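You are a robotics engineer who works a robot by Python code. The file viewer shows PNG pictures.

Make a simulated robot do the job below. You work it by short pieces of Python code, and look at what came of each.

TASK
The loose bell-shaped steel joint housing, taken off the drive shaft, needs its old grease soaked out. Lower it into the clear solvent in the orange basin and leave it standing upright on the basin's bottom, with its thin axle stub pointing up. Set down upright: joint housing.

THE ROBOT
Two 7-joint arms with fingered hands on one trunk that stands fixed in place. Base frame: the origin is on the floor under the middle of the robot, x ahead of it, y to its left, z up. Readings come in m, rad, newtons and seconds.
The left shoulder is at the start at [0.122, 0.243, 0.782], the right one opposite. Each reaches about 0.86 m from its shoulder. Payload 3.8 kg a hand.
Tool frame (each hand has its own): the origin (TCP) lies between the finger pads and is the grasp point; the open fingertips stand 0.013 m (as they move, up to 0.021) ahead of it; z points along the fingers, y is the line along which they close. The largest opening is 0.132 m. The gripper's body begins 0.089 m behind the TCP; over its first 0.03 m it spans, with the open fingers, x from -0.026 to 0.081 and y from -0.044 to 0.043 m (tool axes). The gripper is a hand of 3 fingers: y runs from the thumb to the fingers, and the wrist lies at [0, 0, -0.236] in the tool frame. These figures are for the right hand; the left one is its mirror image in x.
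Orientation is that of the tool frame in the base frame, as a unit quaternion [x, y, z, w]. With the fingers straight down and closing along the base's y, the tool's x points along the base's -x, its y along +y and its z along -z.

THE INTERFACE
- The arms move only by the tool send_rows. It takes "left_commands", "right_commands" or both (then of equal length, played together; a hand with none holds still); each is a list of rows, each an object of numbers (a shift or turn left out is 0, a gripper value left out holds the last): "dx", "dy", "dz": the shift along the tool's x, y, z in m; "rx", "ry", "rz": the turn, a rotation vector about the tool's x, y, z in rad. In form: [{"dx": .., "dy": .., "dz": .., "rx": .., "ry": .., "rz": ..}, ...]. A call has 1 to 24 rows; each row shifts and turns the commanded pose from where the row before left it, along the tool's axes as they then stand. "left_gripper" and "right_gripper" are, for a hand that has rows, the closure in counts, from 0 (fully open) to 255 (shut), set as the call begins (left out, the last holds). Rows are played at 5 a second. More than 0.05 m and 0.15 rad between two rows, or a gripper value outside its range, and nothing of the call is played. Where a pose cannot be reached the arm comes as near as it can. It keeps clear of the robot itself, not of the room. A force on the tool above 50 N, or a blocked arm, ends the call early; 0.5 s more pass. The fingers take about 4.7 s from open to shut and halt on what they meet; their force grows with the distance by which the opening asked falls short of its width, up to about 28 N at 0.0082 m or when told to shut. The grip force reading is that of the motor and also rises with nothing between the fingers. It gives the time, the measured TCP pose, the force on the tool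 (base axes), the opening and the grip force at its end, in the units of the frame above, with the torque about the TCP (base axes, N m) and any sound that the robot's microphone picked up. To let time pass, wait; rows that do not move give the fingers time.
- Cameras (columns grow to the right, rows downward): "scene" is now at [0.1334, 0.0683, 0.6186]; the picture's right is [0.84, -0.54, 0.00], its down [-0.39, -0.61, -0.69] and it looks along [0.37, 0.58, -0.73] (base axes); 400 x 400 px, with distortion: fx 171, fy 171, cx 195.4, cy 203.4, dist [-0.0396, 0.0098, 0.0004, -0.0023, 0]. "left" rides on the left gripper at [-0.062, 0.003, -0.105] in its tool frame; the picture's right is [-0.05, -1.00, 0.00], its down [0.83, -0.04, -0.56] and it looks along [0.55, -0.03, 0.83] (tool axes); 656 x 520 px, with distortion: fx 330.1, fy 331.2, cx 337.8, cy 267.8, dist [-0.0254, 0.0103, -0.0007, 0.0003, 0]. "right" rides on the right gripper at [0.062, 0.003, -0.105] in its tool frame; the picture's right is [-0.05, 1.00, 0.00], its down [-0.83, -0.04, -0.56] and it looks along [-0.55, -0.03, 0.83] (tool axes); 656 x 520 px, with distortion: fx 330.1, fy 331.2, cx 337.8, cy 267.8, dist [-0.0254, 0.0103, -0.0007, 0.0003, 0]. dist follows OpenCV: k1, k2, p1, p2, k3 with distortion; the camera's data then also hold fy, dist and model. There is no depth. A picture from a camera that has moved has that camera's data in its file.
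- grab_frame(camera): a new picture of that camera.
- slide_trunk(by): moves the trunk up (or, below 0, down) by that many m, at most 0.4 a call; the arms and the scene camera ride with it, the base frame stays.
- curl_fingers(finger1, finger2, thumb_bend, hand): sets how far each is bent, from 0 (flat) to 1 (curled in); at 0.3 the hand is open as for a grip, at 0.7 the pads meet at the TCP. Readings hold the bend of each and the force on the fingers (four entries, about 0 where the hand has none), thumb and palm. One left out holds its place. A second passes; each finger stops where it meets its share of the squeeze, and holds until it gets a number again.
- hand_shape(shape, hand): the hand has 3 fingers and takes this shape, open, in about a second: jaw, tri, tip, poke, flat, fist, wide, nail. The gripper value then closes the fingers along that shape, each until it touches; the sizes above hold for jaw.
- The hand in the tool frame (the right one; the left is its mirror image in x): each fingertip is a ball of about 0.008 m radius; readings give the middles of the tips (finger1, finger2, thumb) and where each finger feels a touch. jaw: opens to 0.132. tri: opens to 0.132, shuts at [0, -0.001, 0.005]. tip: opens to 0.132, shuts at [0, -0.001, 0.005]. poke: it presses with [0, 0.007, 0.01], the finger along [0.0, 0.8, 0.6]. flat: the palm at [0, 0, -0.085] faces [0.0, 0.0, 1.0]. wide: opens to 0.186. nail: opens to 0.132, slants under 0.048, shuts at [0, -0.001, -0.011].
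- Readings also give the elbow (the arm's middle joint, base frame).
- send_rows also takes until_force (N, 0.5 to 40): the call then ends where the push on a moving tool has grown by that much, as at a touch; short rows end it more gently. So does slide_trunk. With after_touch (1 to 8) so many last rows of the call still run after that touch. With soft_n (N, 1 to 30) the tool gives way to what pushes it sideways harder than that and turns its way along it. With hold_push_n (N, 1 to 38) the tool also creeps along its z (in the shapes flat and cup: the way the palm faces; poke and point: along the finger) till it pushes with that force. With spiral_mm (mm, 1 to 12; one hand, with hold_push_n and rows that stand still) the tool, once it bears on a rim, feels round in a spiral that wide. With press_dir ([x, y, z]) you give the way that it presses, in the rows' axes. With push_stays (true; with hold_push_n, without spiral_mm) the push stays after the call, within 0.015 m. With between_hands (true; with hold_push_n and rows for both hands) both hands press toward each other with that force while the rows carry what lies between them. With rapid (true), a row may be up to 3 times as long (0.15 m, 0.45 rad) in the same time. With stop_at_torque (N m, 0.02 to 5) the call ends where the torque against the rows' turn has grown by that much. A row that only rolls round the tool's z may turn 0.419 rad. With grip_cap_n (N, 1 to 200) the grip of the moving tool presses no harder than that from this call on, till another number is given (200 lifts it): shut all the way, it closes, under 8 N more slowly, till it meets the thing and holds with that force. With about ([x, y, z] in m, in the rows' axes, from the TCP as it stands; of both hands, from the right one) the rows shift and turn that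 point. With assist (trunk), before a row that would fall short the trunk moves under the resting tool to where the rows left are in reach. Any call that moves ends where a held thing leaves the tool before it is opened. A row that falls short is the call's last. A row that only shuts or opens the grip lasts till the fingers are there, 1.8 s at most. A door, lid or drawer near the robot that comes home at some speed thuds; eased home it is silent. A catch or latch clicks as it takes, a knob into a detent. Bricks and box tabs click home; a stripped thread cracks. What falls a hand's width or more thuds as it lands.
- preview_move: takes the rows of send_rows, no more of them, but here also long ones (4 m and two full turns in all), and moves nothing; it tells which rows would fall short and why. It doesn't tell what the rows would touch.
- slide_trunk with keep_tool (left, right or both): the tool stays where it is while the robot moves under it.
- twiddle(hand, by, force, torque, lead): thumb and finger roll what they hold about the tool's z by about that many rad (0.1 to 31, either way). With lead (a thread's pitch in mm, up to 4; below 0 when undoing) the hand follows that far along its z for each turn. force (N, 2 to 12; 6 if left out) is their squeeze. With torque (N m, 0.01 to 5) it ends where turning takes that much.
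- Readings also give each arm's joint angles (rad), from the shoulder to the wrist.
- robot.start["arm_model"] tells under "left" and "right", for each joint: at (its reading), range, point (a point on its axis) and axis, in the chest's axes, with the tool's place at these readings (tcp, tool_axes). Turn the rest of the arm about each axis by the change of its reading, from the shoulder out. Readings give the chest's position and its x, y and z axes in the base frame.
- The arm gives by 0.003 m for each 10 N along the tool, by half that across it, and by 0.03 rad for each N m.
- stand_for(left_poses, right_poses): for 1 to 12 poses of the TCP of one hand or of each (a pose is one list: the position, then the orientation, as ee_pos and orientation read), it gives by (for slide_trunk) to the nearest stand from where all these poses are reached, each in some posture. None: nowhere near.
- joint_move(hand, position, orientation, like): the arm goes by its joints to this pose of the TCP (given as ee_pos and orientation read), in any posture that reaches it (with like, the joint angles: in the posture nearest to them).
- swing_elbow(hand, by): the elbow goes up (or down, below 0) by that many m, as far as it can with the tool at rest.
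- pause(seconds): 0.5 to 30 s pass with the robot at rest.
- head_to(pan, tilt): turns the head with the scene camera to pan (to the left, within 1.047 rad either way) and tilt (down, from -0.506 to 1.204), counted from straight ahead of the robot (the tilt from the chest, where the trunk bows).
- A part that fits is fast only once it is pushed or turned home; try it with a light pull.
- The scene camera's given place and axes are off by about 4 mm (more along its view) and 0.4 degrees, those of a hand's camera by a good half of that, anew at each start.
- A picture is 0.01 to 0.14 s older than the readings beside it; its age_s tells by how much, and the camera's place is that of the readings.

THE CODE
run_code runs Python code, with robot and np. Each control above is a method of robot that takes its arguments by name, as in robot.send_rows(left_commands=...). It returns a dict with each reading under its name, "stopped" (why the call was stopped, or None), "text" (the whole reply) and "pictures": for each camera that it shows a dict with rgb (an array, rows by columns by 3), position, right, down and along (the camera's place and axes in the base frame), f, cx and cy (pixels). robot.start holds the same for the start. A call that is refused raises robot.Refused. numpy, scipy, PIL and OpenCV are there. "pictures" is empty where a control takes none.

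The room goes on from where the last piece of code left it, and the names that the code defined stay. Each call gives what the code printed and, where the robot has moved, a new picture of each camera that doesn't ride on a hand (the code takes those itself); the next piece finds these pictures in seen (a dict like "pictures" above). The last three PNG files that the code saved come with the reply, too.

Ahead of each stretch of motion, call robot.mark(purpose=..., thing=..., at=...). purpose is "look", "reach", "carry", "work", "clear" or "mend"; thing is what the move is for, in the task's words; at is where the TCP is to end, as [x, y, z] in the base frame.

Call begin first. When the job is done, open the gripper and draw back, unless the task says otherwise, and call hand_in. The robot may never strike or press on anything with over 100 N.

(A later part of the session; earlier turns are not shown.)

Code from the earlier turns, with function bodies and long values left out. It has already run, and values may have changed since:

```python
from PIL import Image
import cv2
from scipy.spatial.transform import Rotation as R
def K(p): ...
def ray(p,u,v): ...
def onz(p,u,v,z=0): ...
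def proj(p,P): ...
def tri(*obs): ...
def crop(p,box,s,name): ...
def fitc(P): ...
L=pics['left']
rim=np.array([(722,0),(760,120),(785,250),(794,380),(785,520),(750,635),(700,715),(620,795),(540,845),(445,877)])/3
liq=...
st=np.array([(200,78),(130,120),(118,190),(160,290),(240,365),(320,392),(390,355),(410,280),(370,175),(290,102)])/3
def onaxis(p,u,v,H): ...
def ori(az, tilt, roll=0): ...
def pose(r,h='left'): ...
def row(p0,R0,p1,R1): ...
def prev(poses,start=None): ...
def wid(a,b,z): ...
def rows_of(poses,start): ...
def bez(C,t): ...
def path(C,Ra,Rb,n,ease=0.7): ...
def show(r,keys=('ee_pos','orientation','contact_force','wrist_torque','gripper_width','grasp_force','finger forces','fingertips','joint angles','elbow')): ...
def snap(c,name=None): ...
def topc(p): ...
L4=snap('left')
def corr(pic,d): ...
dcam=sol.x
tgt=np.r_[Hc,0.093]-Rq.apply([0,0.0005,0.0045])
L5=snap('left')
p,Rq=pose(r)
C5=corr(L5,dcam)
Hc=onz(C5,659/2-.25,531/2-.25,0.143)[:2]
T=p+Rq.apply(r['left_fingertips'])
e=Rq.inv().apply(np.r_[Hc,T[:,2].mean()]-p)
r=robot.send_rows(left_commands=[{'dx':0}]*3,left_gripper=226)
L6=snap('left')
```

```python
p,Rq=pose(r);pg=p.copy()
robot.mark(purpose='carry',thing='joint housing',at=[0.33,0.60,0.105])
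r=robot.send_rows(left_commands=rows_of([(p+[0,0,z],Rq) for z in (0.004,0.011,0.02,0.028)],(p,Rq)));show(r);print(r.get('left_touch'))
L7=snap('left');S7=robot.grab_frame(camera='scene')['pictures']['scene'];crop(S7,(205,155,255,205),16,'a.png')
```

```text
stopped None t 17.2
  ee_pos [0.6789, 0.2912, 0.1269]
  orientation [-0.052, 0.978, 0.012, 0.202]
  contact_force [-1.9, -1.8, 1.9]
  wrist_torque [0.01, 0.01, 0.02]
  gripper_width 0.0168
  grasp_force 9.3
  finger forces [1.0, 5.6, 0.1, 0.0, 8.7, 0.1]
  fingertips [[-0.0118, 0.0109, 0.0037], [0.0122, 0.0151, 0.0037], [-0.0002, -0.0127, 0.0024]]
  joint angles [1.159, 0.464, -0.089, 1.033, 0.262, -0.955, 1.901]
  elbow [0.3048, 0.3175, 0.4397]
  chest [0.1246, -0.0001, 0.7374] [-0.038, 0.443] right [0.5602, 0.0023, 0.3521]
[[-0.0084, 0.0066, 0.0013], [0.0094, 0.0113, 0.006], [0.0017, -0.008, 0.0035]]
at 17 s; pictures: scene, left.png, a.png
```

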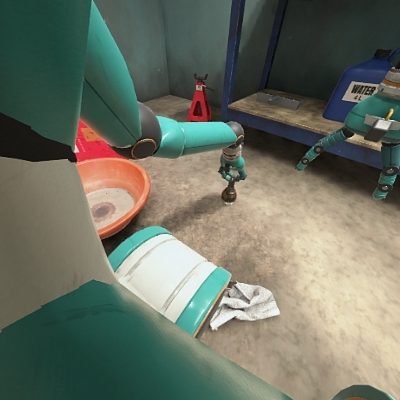

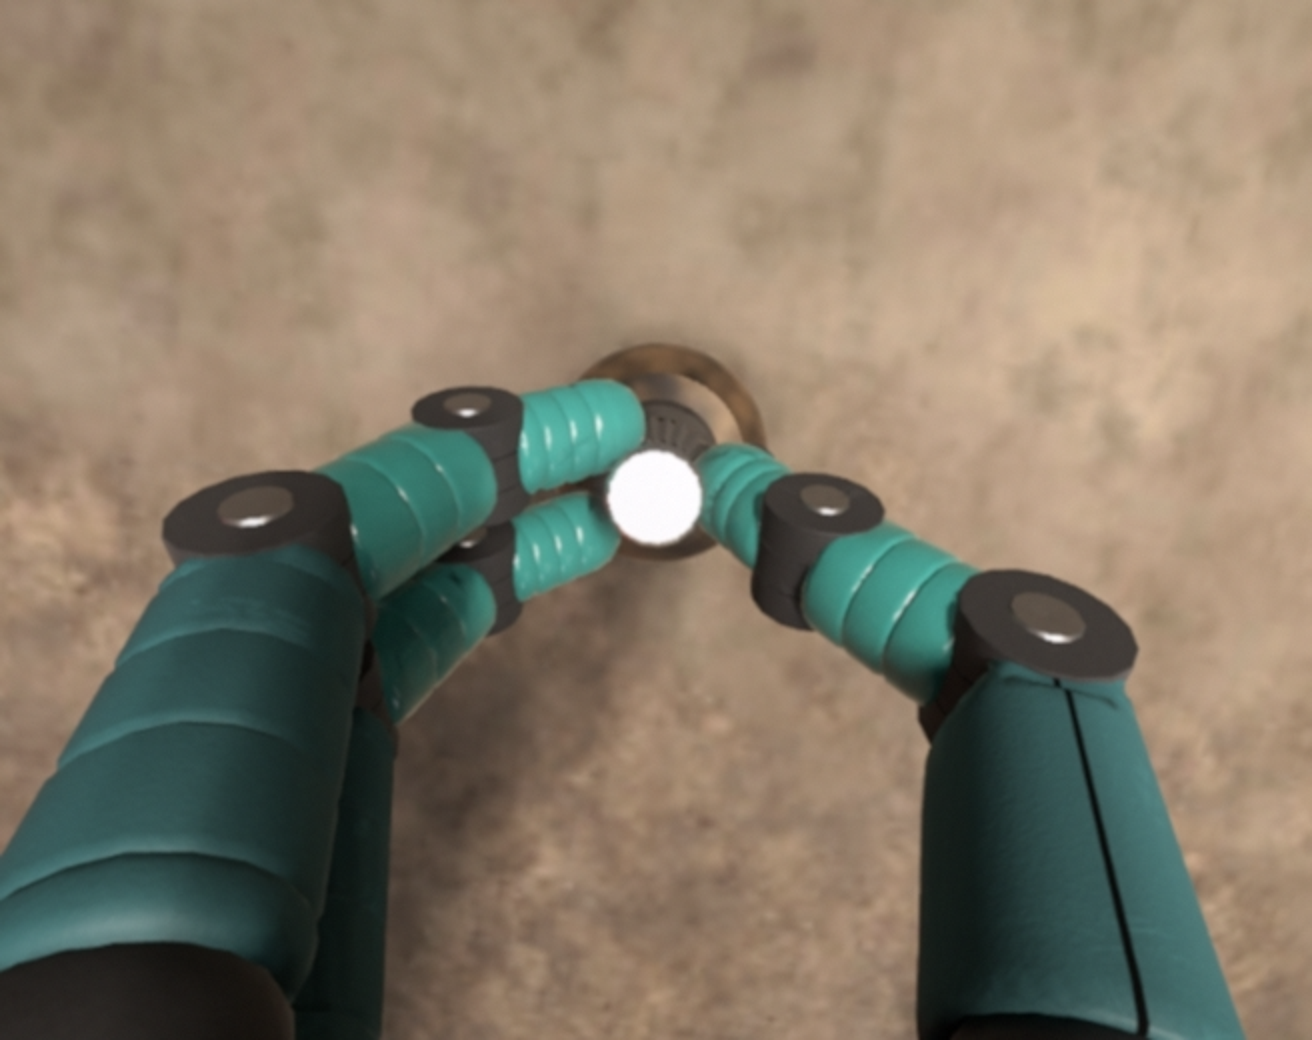

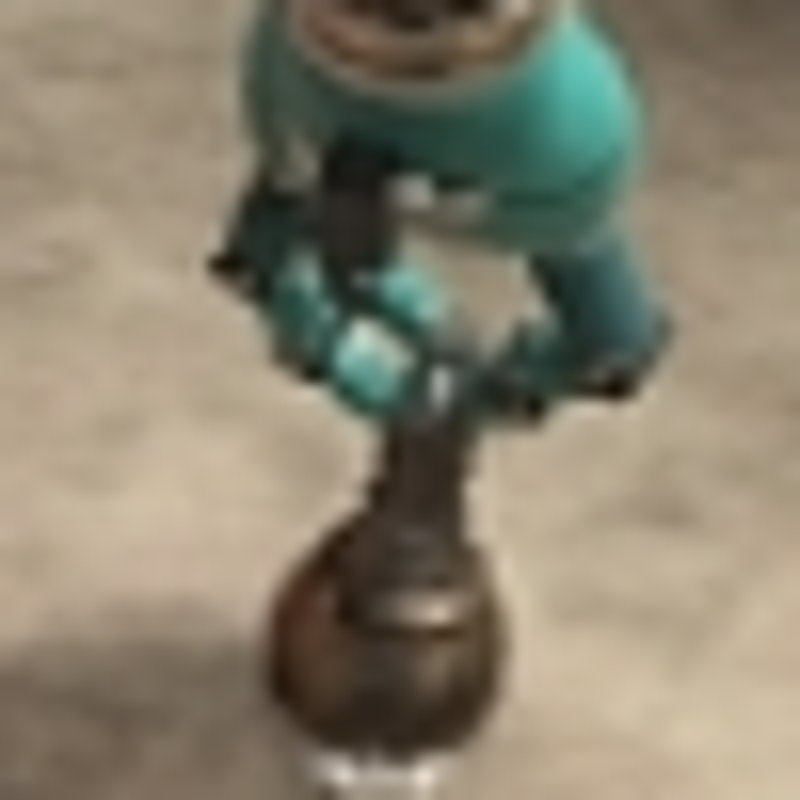

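```python
def topfit(pic,z=0.143):
    m=(pic['rgb'].min(2)>215).astype('uint8');m[:150]=0;m[:,:230]=0;m[:,450:]=0
    cs,_=cv2.findContours(m,cv2.RETR_EXTERNAL,cv2.CHAIN_APPROX_NONE);c=max(cs,key=cv2.contourArea)[:,0]
    return fitc([onz(corr(pic,dcam),*q,z) for q in c]),fitc(c.astype(float))
for q in (L4,L5,L6,L7): print(topfit(q))
p,Rq=pose(r);Hc=topfit(L7)[0][0]
tgt=np.r_[Hc,0.0985]-Rq.apply([0,0.001,0.004]);print(tgt-p)
robot.mark(purpose='mend',thing='joint housing',at=tgt.tolist())
r=robot.send_rows(left_commands=rows_of([(p+u*(tgt-p),Rq) for u in (0,0,0.1,0.45,0.8,1)],(p,Rq)),left_gripper=188);show(r)
L8=snap('left')
p,Rq=pose(r);Hc=topfit(L8)[0][0];T=p+Rq.apply(r['left_fingertips'])
e=Rq.inv().apply(np.r_[Hc,T[:,2].mean()]-p);print(topfit(L8),e,np.linalg.norm(T[:,:2]-Hc,axis=1),T[:,2])
```

```text
((array([0.6823, 0.2929]), np.float64(0.0069), np.float64(0.0016)), (array([374.3692, 288.574 ]), np.float64(29.8066), np.float64(6.8994)))
((array([0.6821, 0.2923]), np.float64(0.0072), np.float64(0.0002)), (array([329.3645, 265.6788]), np.float64(31.5816), np.float64(1.1683)))
((array([0.681 , 0.2942]), np.float64(0.0071), np.float64(0.0003)), (array([322.9842, 269.1115]), np.float64(31.2908), np.float64(1.3861)))
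((array([0.6821, 0.2923]), np.float64(0.007), np.float64(0.0002)), (array([326.9236, 248.1514]), np.float64(22.167), np.float64(0.7931)))
[ 1.73130374e-03 -7.22005807e-05 -2.47300031e-02]
stopped None t 20.1
  ee_pos [0.6813, 0.2924, 0.0996]
  orientation [-0.051, 0.978, 0.012, 0.202]
  contact_force [0.2, -0.1, 0.1]
  wrist_torque [0.03, 0.01, 0.03]
  gripper_width 0.0336
  grasp_force 0.0
  finger forces [0.1, 0.0, 0.0, 0.1, 0.0, 0.0]
  fingertips [[-0.0121, 0.0251, 0.0051], [0.0117, 0.0251, 0.0045], [0.0003, -0.0257, 0.0045]]
  joint angles [1.203, 0.44, -0.091, 0.874, 0.26, -0.843, 1.873]
  elbow [0.3162, 0.3059, 0.4451]
  chest [0.1247, -0.0, 0.7373] [-0.039, 0.443] right [0.5602, 0.0023, 0.3521]
((array([0.6815, 0.2933]), np.float64(0.0071), np.float64(0.0002)), (array([326.8955, 269.9268]), np.float64(29.5154), np.float64(1.1732))) [0.0014276  0.00086187 0.00404653] [0.02741658 0.02595565 0.02658962] [0.09978515 0.09090353 0.09527592]
at 20 s; pictures: scene, left.png
```

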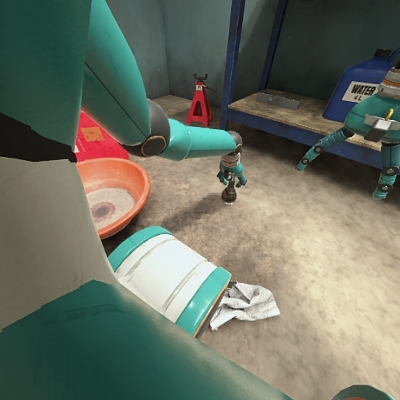

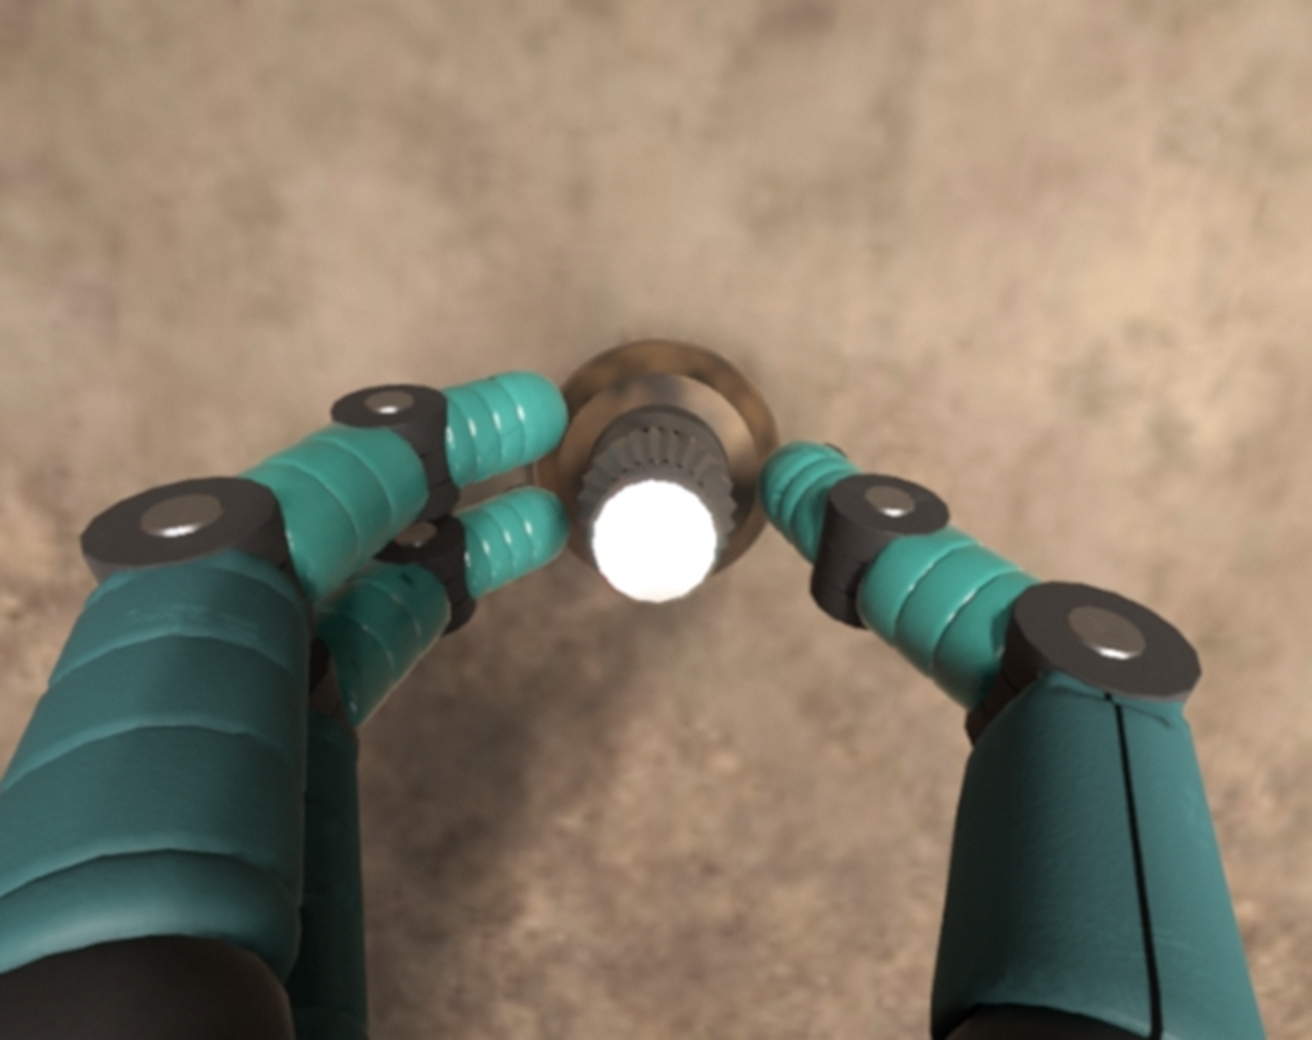

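```python
tgt=np.r_[Hc,0.099]-Rq.apply([-0.0007,0.001,0.004]);print(tgt-p)
r=robot.send_rows(left_commands=rows_of([(tgt,Rq)],(p,Rq)),left_gripper=199);show(r,('ee_pos','fingertips','finger forces'))
L8=snap('left','b')
p,Rq=pose(r);Hc=topfit(L8)[0][0];T=p+Rq.apply(r['left_fingertips'])
e=Rq.inv().apply(np.r_[Hc,T[:,2].mean()]-p);print(topfit(L8),e,np.linalg.norm(T[:,:2]-Hc,axis=1),T[:,2])
if -0.0016<e[0]<0.0004:
    r=robot.send_rows(left_commands=[{'dx':0}]*2,left_gripper=240);show(r);print(r.get('left_touch'),r['left_bend'],r.get('left_mean force'))
    L9=snap('left');print(topfit(L9))
```

```text
[-0.00191013 -0.00033724  0.00279213]
stopped None t 20.7
  ee_pos [0.6793, 0.2904, 0.1031]
  fingertips [[-0.0119, 0.0212, 0.0049], [0.0119, 0.0218, 0.0048], [-0.0004, -0.0208, 0.0037]]
  finger forces [0.0, 0.2, 0.0, 0.0, 0.0, 0.1]
  chest [0.1247, -0.0, 0.7373] [-0.039, 0.443] right [0.5602, 0.0023, 0.3521]
((array([0.6822, 0.2923]), np.float64(0.007), np.float64(0.0002)), (array([327.525 , 259.4099]), np.float64(28.681), np.float64(0.8667))) [-0.00123933  0.00156119  0.00491611] [0.02192272 0.02360383 0.02239949] [0.10341232 0.09407246 0.09976979]
stopped None t 22.2
  ee_pos [0.6795, 0.2902, 0.1026]
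  orientation [-0.052, 0.978, 0.012, 0.201]
  contact_force [1.1, -0.8, -0.4]
  wrist_torque [0.09, 0.04, -0.04]
  gripper_width 0.0157
  grasp_force 23.3
  finger forces [10.5, 12.3, 0.0, 0.0, 19.9, 0.0]
  fingertips [[-0.0124, 0.0136, 0.0052], [0.0124, 0.015, 0.004], [-0.0007, -0.0169, 0.0047]]
  joint angles [1.192, 0.442, -0.091, 0.899, 0.257, -0.859, 1.878]
  elbow [0.3133, 0.3064, 0.4393]
  chest [0.1247, -0.0, 0.7373] [-0.039, 0.443] right [0.5602, 0.0024, 0.352]
[[-0.0082, 0.01, 0.0033], [0.0085, 0.0114, 0.0063], [0.0005, -0.0111, 0.0036]] [0.67, 0.66, 0.65] [0.58, -0.29, 0.34]
((array([0.6821, 0.2928]), np.float64(0.007), np.float64(0.0002)), (array([325.87  , 261.6888]), np.float64(28.8795), np.float64(0.9164)))
at 22 s; pictures: scene, b.png, left.png
```

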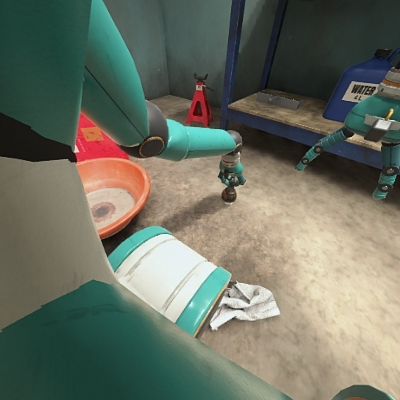

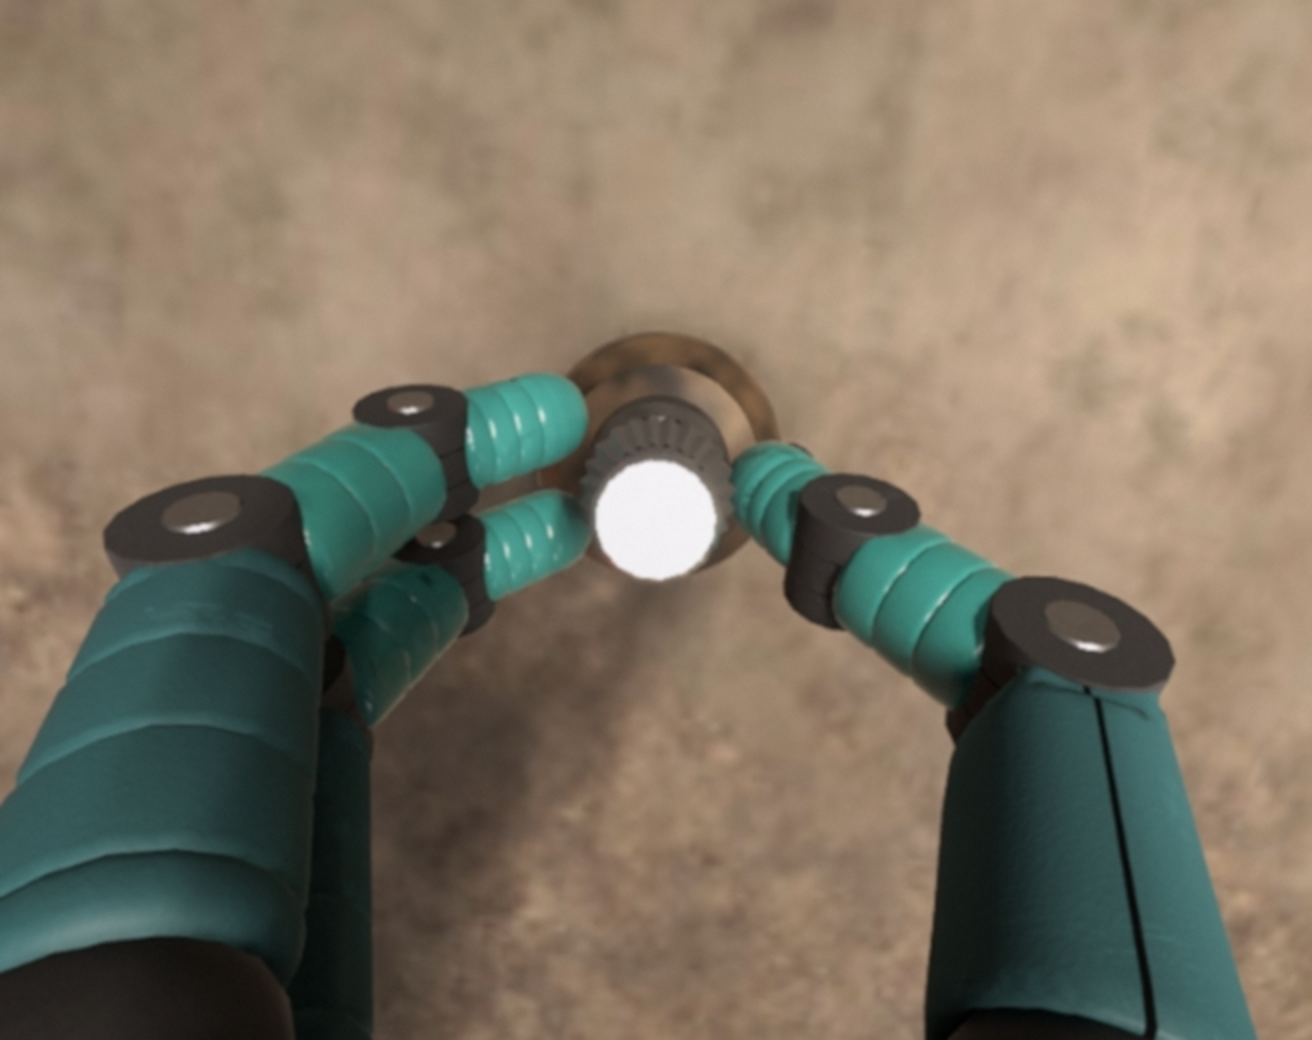

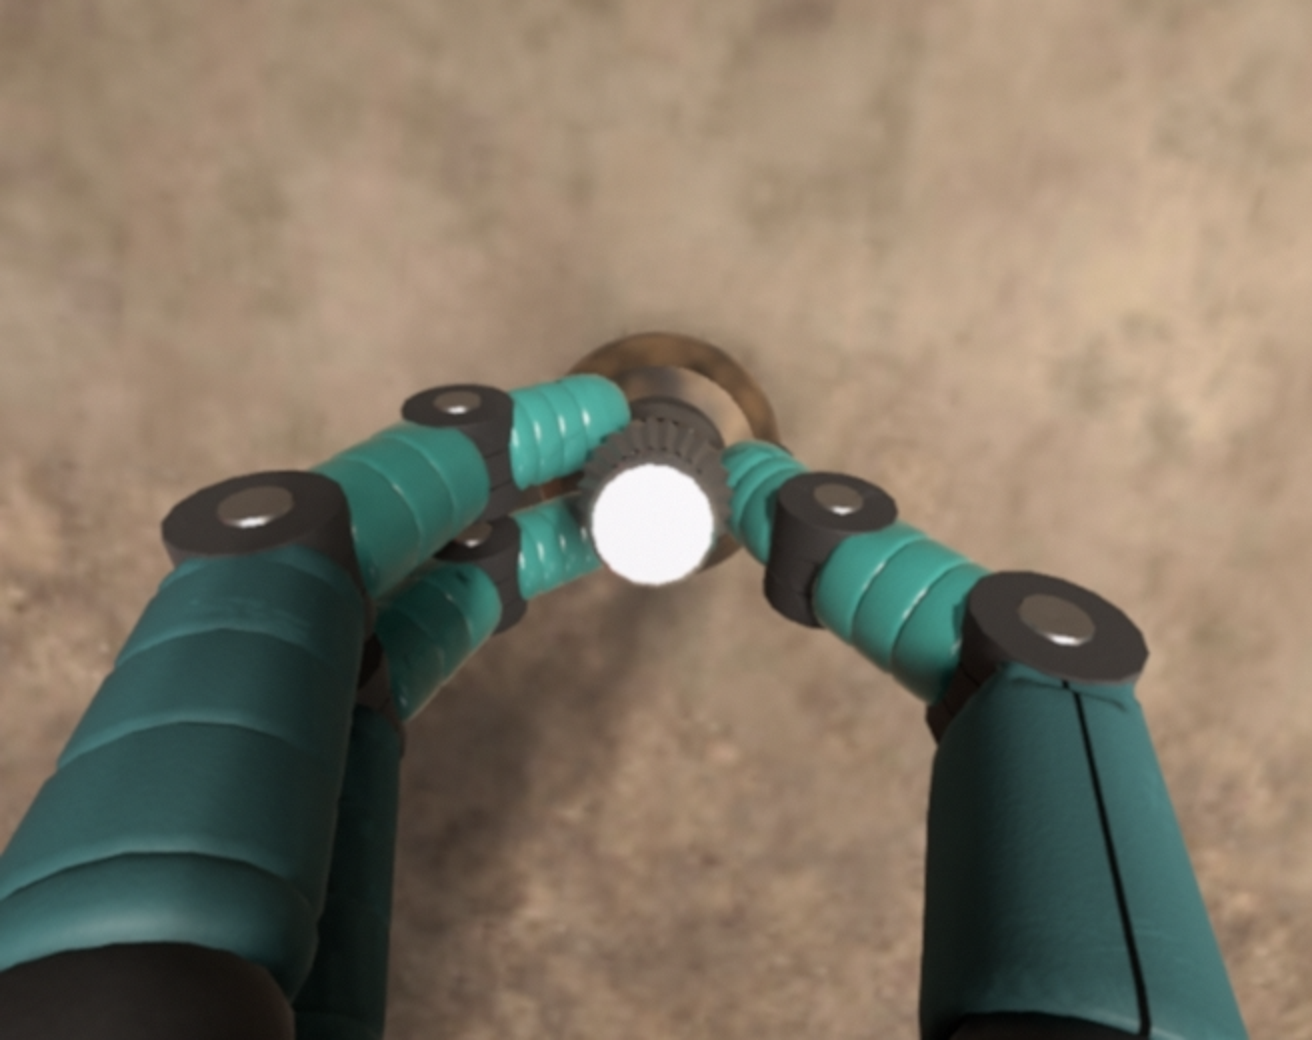

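```python
p,Rq=pose(r);pg=p.copy()
robot.mark(purpose='carry',thing='joint housing',at=[0.33,0.60,0.11])
r=robot.send_rows(left_commands=rows_of([(p+[0,0,z],Rq) for z in (0,0,0,0,0.002,0.004,0.006,0.008)],(p,Rq)),left_gripper=250);show(r);print(r.get('left_touch'))
L10=snap('left');print(topfit(L10))
```

```text
stopped None t 24.3
  ee_pos [0.68, 0.2913, 0.1079]
  orientation [-0.053, 0.978, 0.012, 0.2]
  contact_force [-0.1, 0.5, -7.0]
  wrist_torque [0.01, 0.03, 0.0]
  gripper_width 0.0152
  grasp_force 27.6
  finger forces [13.6, 16.3, 0.1, 0.1, 23.4, 0.0]
  fingertips [[-0.0122, 0.0132, 0.0051], [0.0124, 0.015, 0.004], [0.0008, -0.0161, 0.0029]]
  joint angles [1.185, 0.445, -0.087, 0.929, 0.257, -0.881, 1.88]
  elbow [0.3117, 0.3095, 0.4399]
  chest [0.1251, 0.0002, 0.7372] [-0.039, 0.443] right [0.5613, 0.0021, 0.3532]
[[-0.0079, 0.0101, 0.0035], [0.0097, 0.0115, 0.0061], [0.001, -0.0098, 0.0028]]
((array([0.6796, 0.2951]), np.float64(0.0065), np.float64(0.0019)), (array([319.2964, 267.1515]), np.float64(24.9087), np.float64(7.5211)))
at 24 s; pictures: scene, left.png
```

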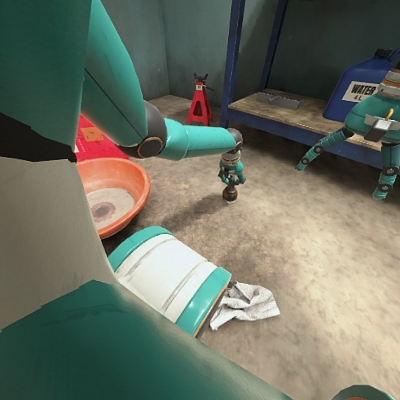

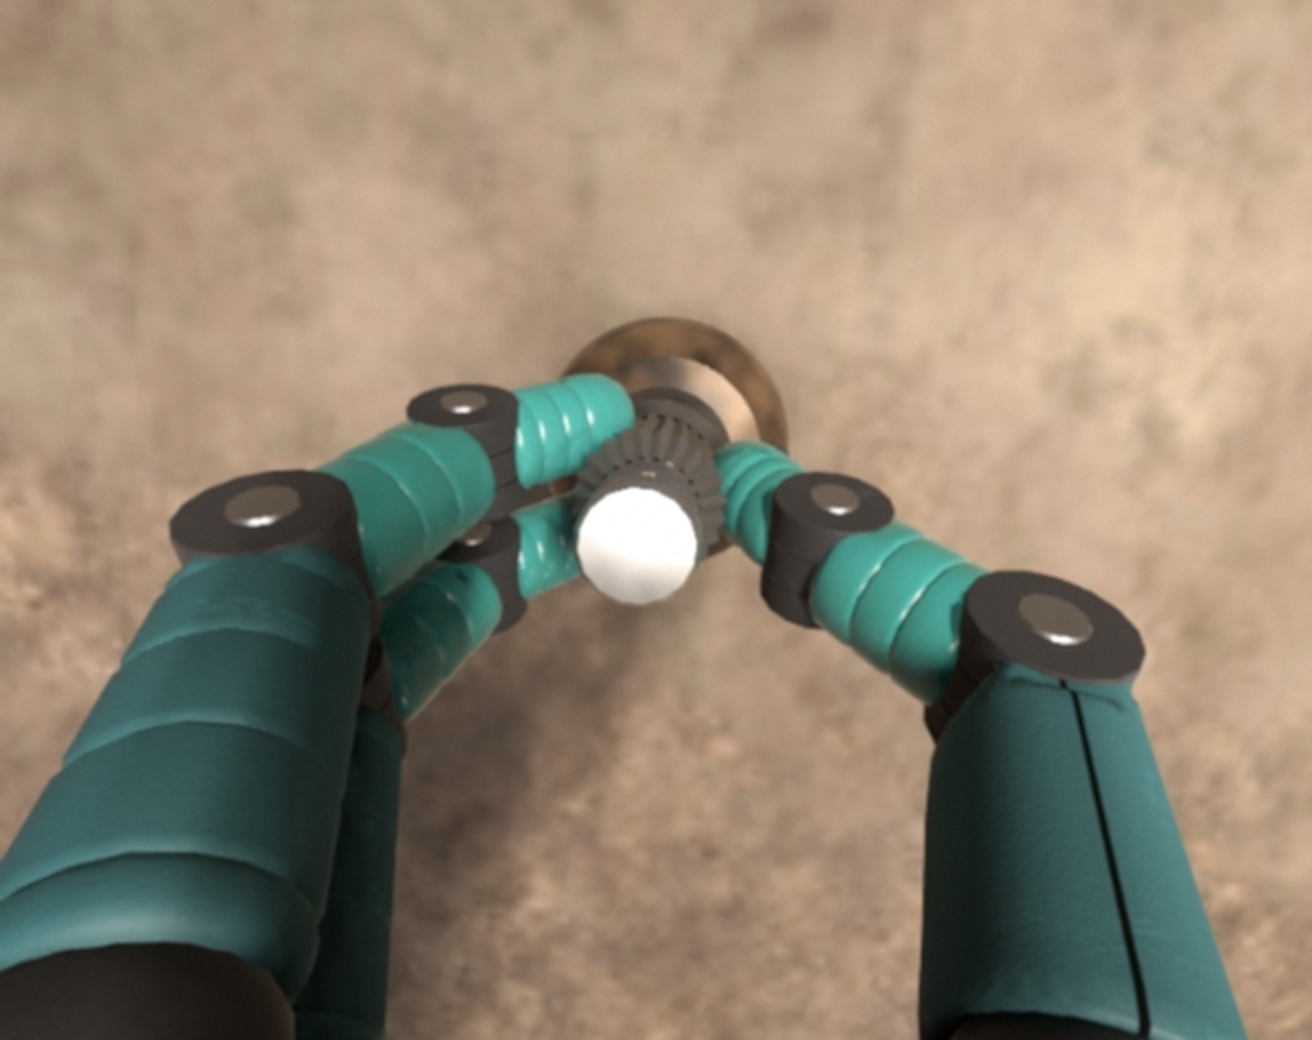

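```python
def topc2(pic,c0):
    g=cv2.GaussianBlur(pic['rgb'].astype('float32').mean(2),(0,0),0.6);P=[]
    for a in np.linspace(0,2*np.pi,48,endpoint=False):
        rr=np.arange(15,42,0.1);x=(c0[0]+rr*np.cos(a)).astype('float32');y=(c0[1]+rr*np.sin(a)).astype('float32')
        v=cv2.remap(g,x[None],y[None],cv2.INTER_CUBIC)[0];i=np.argmin(v[10:]-v[:-10])+5;P.append((x[i],y[i]))
    return fitc(np.array(P,float))
print(topc2(L9,(326,262)),topc2(L10,(318,272)))
p,Rq=pose(r)
r=robot.send_rows(left_commands=rows_of([(p+[-z*0.3,z*0.2,z],Rq) for z in (0.002,0.006,0.011,0.016,0.020,0.022)],(p,Rq)));show(r);print(r.get('left_touch'))
L11=snap('left');print(topc2(L11,(318,272)))
S7=robot.grab_frame(camera='scene')['pictures']['scene'];crop(S7,(205,155,255,205),16,'a.png')
```

```text
(array([325.8859, 261.899 ]), np.float64(30.0967), np.float64(0.4397)) (array([318.0068, 272.4528]), np.float64(29.2688), np.float64(0.8206))
stopped None t 25.9
  ee_pos [0.6735, 0.2962, 0.1333]
  orientation [-0.053, 0.978, 0.012, 0.201]
  contact_force [0.3, 0.4, -7.6]
  wrist_torque [-0.01, 0.06, -0.02]
  gripper_width 0.0151
  grasp_force 27.8
  finger forces [14.2, 16.5, 0.0, 0.1, 24.0, 0.0]
  fingertips [[-0.0122, 0.0132, 0.0051], [0.0124, 0.015, 0.004], [0.0008, -0.0161, 0.0029]]
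  joint angles [1.126, 0.469, -0.07, 1.096, 0.26, -0.988, 1.895]
  elbow [0.2935, 0.3219, 0.4377]
  chest [0.1251, 0.0002, 0.7372] [-0.039, 0.443] right [0.5612, 0.0021, 0.3532]
[[-0.0071, 0.0103, 0.0029], [0.0087, 0.0112, 0.0062], [0.0009, -0.0104, 0.0027]]
(array([318.2669, 273.2184]), np.float64(29.1204), np.float64(0.8441))
at 26 s; pictures: scene, left.png, a.png
```

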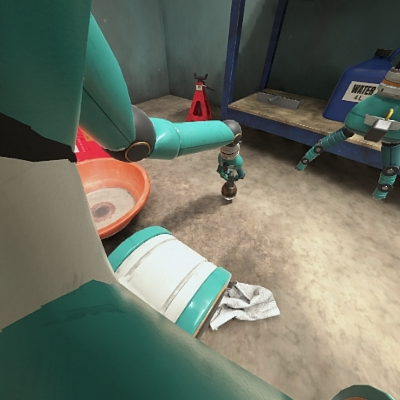

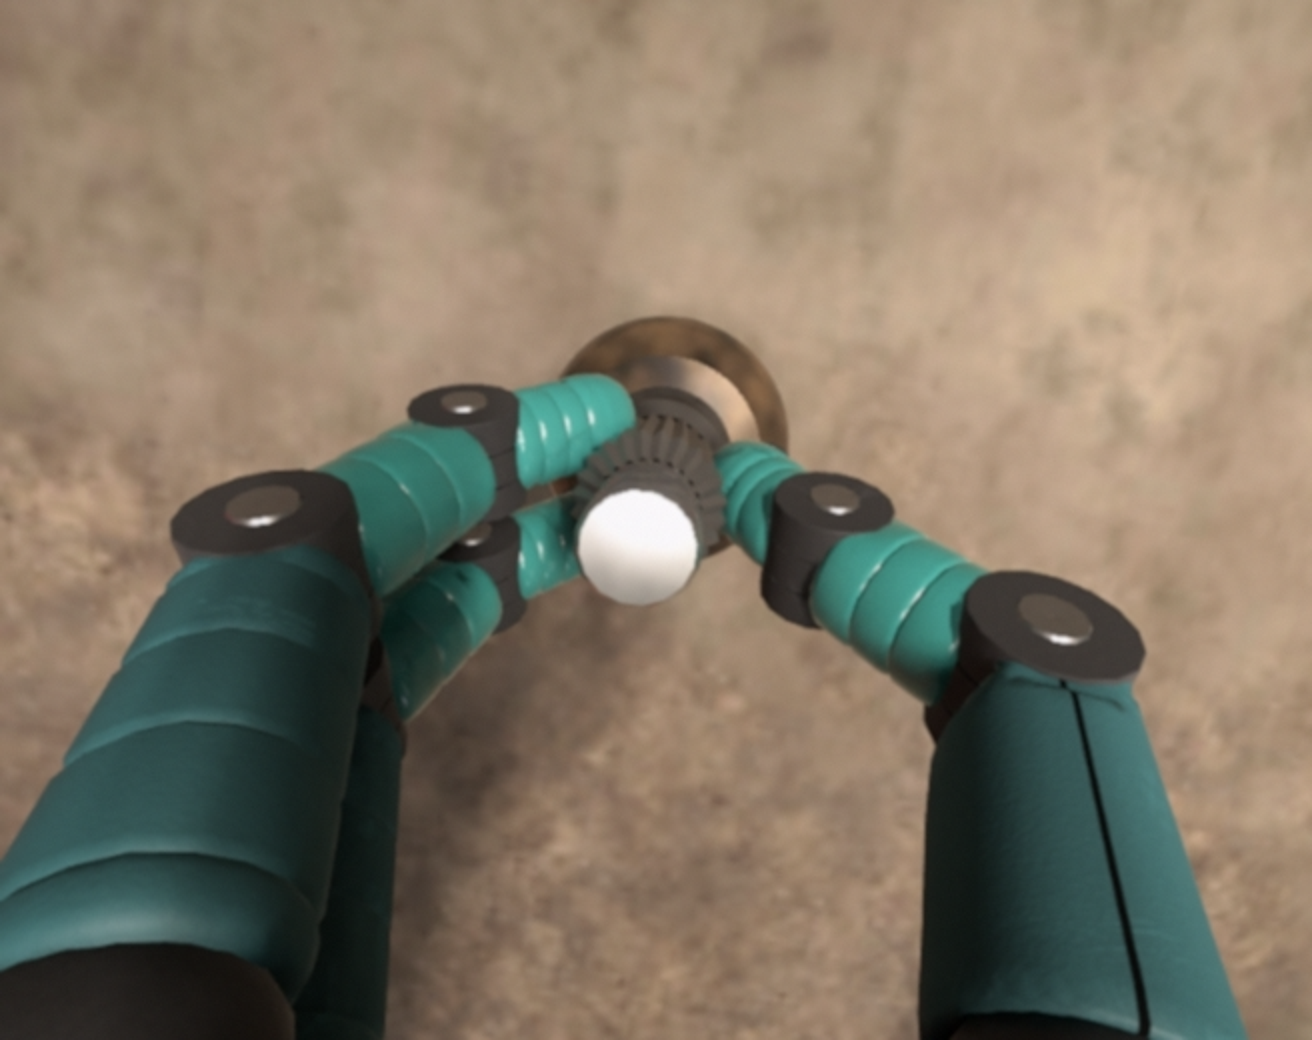

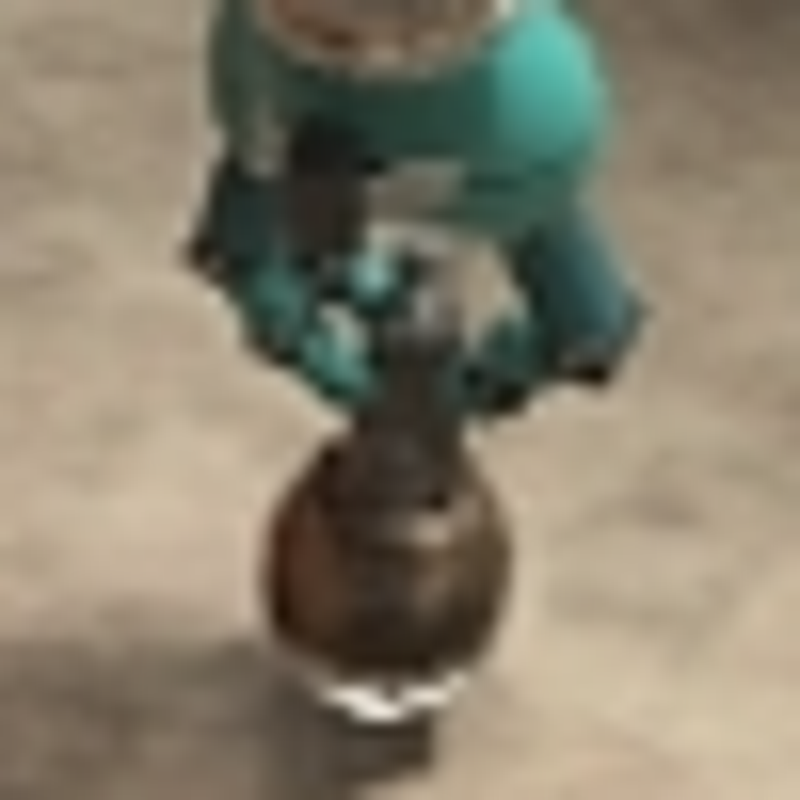

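```python
p,Rq=pose(r);B=np.array([0.259,0.670])
Rb=R.from_euler('z',55,degrees=True)*R.from_euler('x',2.3,degrees=True)*ori(0,19.5)
ps=path([p,[0.62,0.35,0.30],[0.41,0.55,0.32],[0.328,0.602,0.245]],Rq,Rb,22,ease=0.95)
for q,_ in ps[::2]: print(q.round(3),np.linalg.norm(q[:2]-B).round(3))
t=prev(ps+[([0.328,0.602,0.1],Rb)],(p,Rq));print(t)
ok=all(q[2]>0.26 for q,_ in ps if 0.17<np.linalg.norm(q[:2]-B)<0.30);print(ok)
if ok and t.startswith('every'):
    r=robot.send_rows(left_commands=rows_of(ps,(p,Rq)));show(r);print(r.get('left_touch'))
    L12=snap('left');print(topc2(L12,(318,272)));S12=snap('scene')
```

```text
[0.672 0.297 0.137] 0.556
[0.664 0.306 0.159] 0.544
[0.645 0.325 0.192] 0.518
[0.613 0.355 0.227] 0.474
[0.571 0.394 0.257] 0.417
[0.523 0.44  0.277] 0.35
[0.471 0.486 0.286] 0.281
[0.422 0.529 0.285] 0.216
[0.38  0.564 0.275] 0.161
[0.348 0.588 0.26 ] 0.121
[0.331 0.6   0.248] 0.1
every row is in reach
True
stopped None t 31.4
  ee_pos [0.329, 0.6026, 0.2452]
  orientation [-0.452, 0.876, 0.096, 0.14]
  contact_force [-0.1, 0.4, -6.4]
  wrist_torque [-0.02, 0.01, -0.01]
  gripper_width 0.0151
  grasp_force 28.3
  finger forces [13.9, 16.7, 0.0, 0.0, 23.8, 0.0]
  fingertips [[-0.0125, 0.012, 0.0047], [0.0124, 0.015, 0.004], [0.0008, -0.0161, 0.0029]]
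  joint angles [0.243, 0.503, 0.717, 1.892, 0.464, -1.375, 2.185]
  elbow [0.0181, 0.4112, 0.4736]
  chest [0.1247, 0.0003, 0.7378] [-0.039, 0.443] right [0.5611, 0.0021, 0.3533]
[[-0.0074, 0.0091, 0.0029], [0.0094, 0.0112, 0.0062], [0.0007, -0.0096, 0.0033]]
(array([319.6524, 280.8409]), np.float64(27.5612), np.float64(20.7001))
at 31 s; pictures: scene, left.png, scene.png
```

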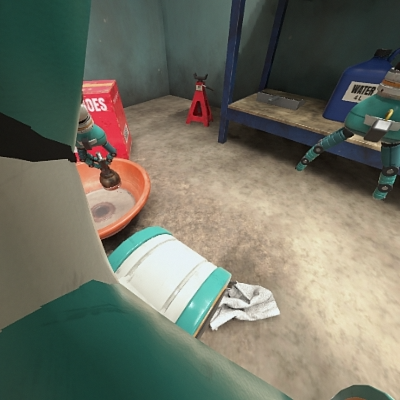

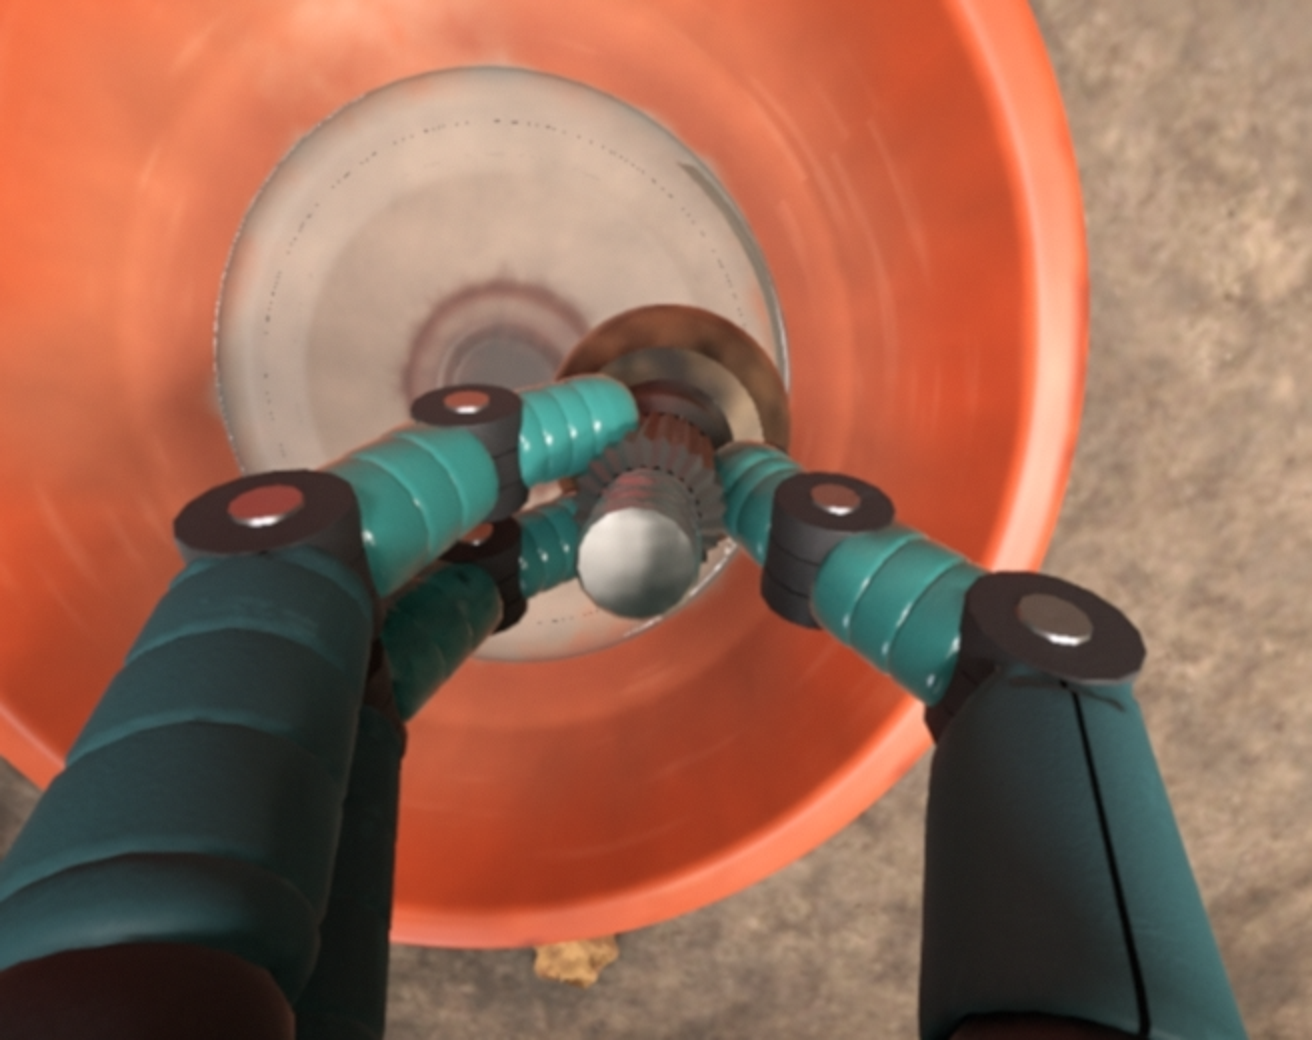

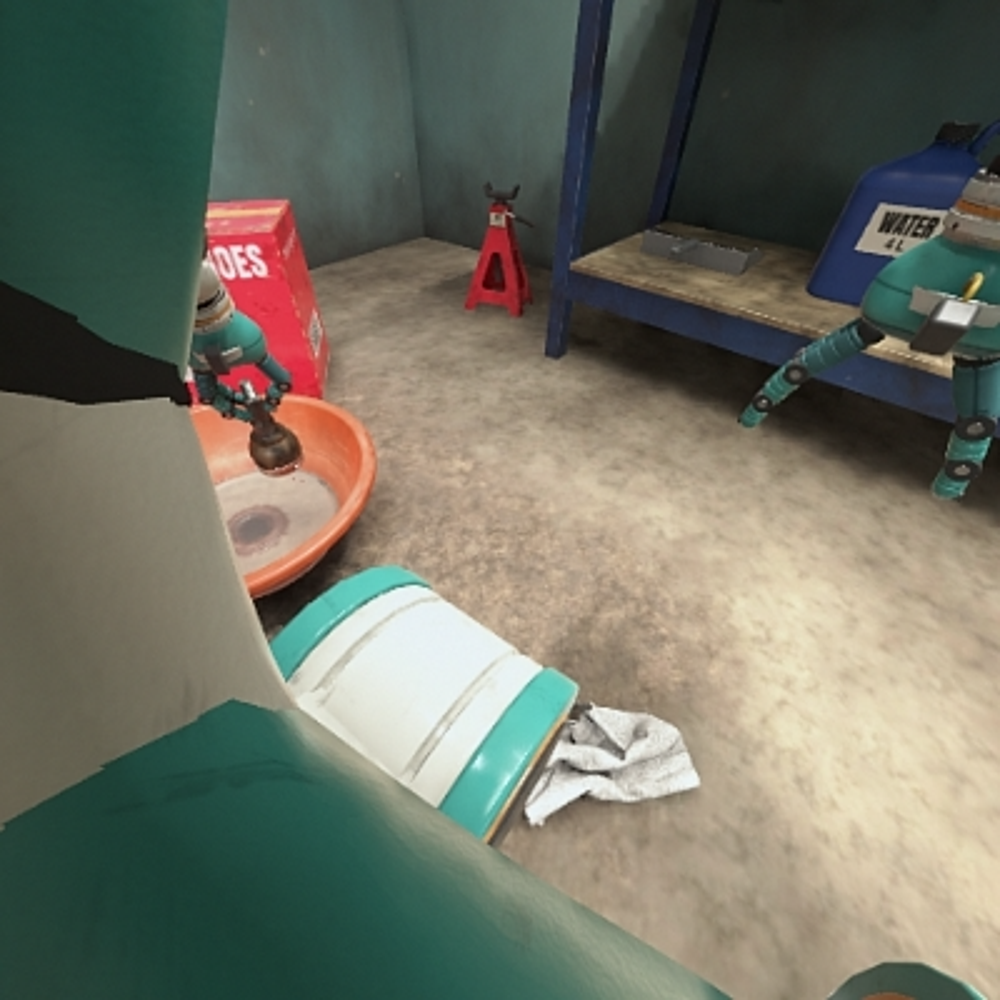

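```python
C12=corr(L12,dcam);C0=corr(L,dcam)
liq2=np.array([(490,65),(350,103),(250,208),(215,340),(238,468),(520,660),(640,632),(788,370),(750,225),(640,108)])/2-.25
dot2=np.array([(505,121),(400,142),(335,186),(280,258),(265,330),(740,305),(700,225),(640,168),(545,622)])/2-.25
in2=np.array([(306,370),(320,280),(370,208),(440,172),(320,440)])/2-.25
st2=np.array([(405,380),(425,322),(465,292),(510,284),(555,297),(585,325)])/2-.25
rim2=np.array([(1030,0),(1075,150),(1088,300),(1075,460),(1045,565),(920,760),(760,880),(600,935),(420,945),(40,785)])/2-.25
dot1=np.array([(548,133),(580,218),(590,270),(565,335),(570,445),(530,503),(445,550),(232,527),(120,456),(28,372),(440,28)])/3
for z in [0,0.005,0.01,0.015,0.02,0.03,0.04]:
    print(z,'liq',fitc([onz(C12,*q,z) for q in liq2])[:2],fitc([onz(C0,*q,z) for q in liq])[:2])
    print('   st',fitc([onz(C12,*q,z) for q in st2])[:2],fitc([onz(C0,*q,z) for q in st])[:2])
    print('   dot',fitc([onz(C12,*q,z) for q in dot2])[:2],fitc([onz(C0,*q,z) for q in dot1])[:2],'in',fitc([onz(C12,*q,z) for q in in2])[:2])
for z in [0.11,0.12,0.13,0.14]: print(z,fitc([onz(C12,*q,z) for q in rim2]),fitc([onz(C0,*q,z) for q in rim]))
def topview(pic,z):
    xs=np.linspace(0.07,0.45,600);ys=np.linspace(0.85,0.47,600);X,Y=np.meshgrid(xs,ys)
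    uv=proj(pic,np.c_[X.ravel(),Y.ravel(),X.ravel()*0+z]).reshape(600,600,2).astype('float32')
    return cv2.remap(pic['rgb'],uv[...,0],uv[...,1],cv2.INTER_CUBIC)
a=np.hstack([topview(C12,0.01),topview(C0,0.01)]).astype(float)
Image.fromarray(((a-[200,172,155])*3+140).clip(0,255).astype('uint8')).save('a.png')
p,Rq=pose(r)
def atd(pic,u,v,dep):
    o,d=ray(pic,u,v);return o+d*dep
top=atd(C12,319.3,281,0.0825);bc=fitc(np.array([(668,303),(562,370),(600,325),(740,327),(780,380),(790,430)])/2-.25);print(bc)
bl=atd(C12,*bc[0],0.189);ax=(top-bl)/np.linalg.norm(top-bl);print(top,bl,ax)
```

```text
0 liq (array([0.249, 0.664]), np.float64(0.1568)) (array([0.2553, 0.6756]), np.float64(0.1545))
   st (array([0.2526, 0.661 ]), np.float64(0.0564)) (array([0.2575, 0.6685]), np.float64(0.0555))
   dot (array([0.2518, 0.6618]), np.float64(0.1332)) (array([0.2517, 0.6703]), np.float64(0.1287)) in (array([0.2528, 0.6665]), np.float64(0.1086))
0.005 liq (array([0.2503, 0.6633]), np.float64(0.1546)) (array([0.2558, 0.6722]), np.float64(0.1528))
   st (array([0.2538, 0.6604]), np.float64(0.0556)) (array([0.258 , 0.6652]), np.float64(0.0549))
   dot (array([0.2531, 0.6612]), np.float64(0.1314)) (array([0.2523, 0.667 ]), np.float64(0.1273)) in (array([0.2541, 0.6658]), np.float64(0.1071))
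0.01 liq (array([0.2516, 0.6627]), np.float64(0.1525)) (array([0.2564, 0.6688]), np.float64(0.1511))
   st (array([0.2551, 0.6598]), np.float64(0.0549)) (array([0.2585, 0.6619]), np.float64(0.0543))
   dot (array([0.2544, 0.6606]), np.float64(0.1295)) (array([0.2529, 0.6636]), np.float64(0.1259)) in (array([0.2553, 0.6651]), np.float64(0.1056))
0.015 liq (array([0.2529, 0.6621]), np.float64(0.1503)) (array([0.257 , 0.6654]), np.float64(0.1494))
   st (array([0.2563, 0.6593]), np.float64(0.0541)) (array([0.2591, 0.6586]), np.float64(0.0537))
   dot (array([0.2556, 0.66  ]), np.float64(0.1277)) (array([0.2535, 0.6603]), np.float64(0.1245)) in (array([0.2566, 0.6645]), np.float64(0.1041))
0.02 liq (array([0.2542, 0.6615]), np.float64(0.1482)) (array([0.2575, 0.6621]), np.float64(0.1477))
   st (array([0.2576, 0.6587]), np.float64(0.0533)) (array([0.2596, 0.6553]), np.float64(0.0531))
   dot (array([0.2569, 0.6595]), np.float64(0.1259)) (array([0.2541, 0.657 ]), np.float64(0.1231)) in (array([0.2578, 0.6638]), np.float64(0.1026))
0.03 liq (array([0.2568, 0.6602]), np.float64(0.1438)) (array([0.2586, 0.6553]), np.float64(0.1444))
   st (array([0.2601, 0.6575]), np.float64(0.0518)) (array([0.2607, 0.6487]), np.float64(0.0519))
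   dot (array([0.2594, 0.6583]), np.float64(0.1222)) (array([0.2553, 0.6504]), np.float64(0.1203)) in (array([0.2603, 0.6625]), np.float64(0.0996))
0.04 liq (array([0.2595, 0.659 ]), np.float64(0.1395)) (array([0.2598, 0.6485]), np.float64(0.141))
   st (array([0.2626, 0.6564]), np.float64(0.0502)) (array([0.2618, 0.6421]), np.float64(0.0507))
   dot (array([0.262 , 0.6571]), np.float64(0.1185)) (array([0.2565, 0.6437]), np.float64(0.1175)) in (array([0.2628, 0.6612]), np.float64(0.0966))
0.11 (array([0.2461, 0.6643]), np.float64(0.254), np.float64(0.0012)) (array([0.2529, 0.6756]), np.float64(0.2422), np.float64(0.001))
0.12 (array([0.25  , 0.6625]), np.float64(0.244), np.float64(0.0012)) (array([0.2545, 0.6667]), np.float64(0.2353), np.float64(0.001))
0.13 (array([0.2539, 0.6607]), np.float64(0.234), np.float64(0.0011)) (array([0.256 , 0.6578]), np.float64(0.2283), np.float64(0.001))
0.14 (array([0.2577, 0.6589]), np.float64(0.224), np.float64(0.0011)) (array([0.2576, 0.6489]), np.float64(0.2214), np.float64(0.001))
(array([334.2806, 211.6605]), np.float64(60.1357), np.float64(0.4958))
[0.32611941 0.60246076 0.28438521] [0.33064468 0.60951614 0.17495929] [-0.04123388 -0.06428793  0.99707915]
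at 31 s; pictures: a.png
```

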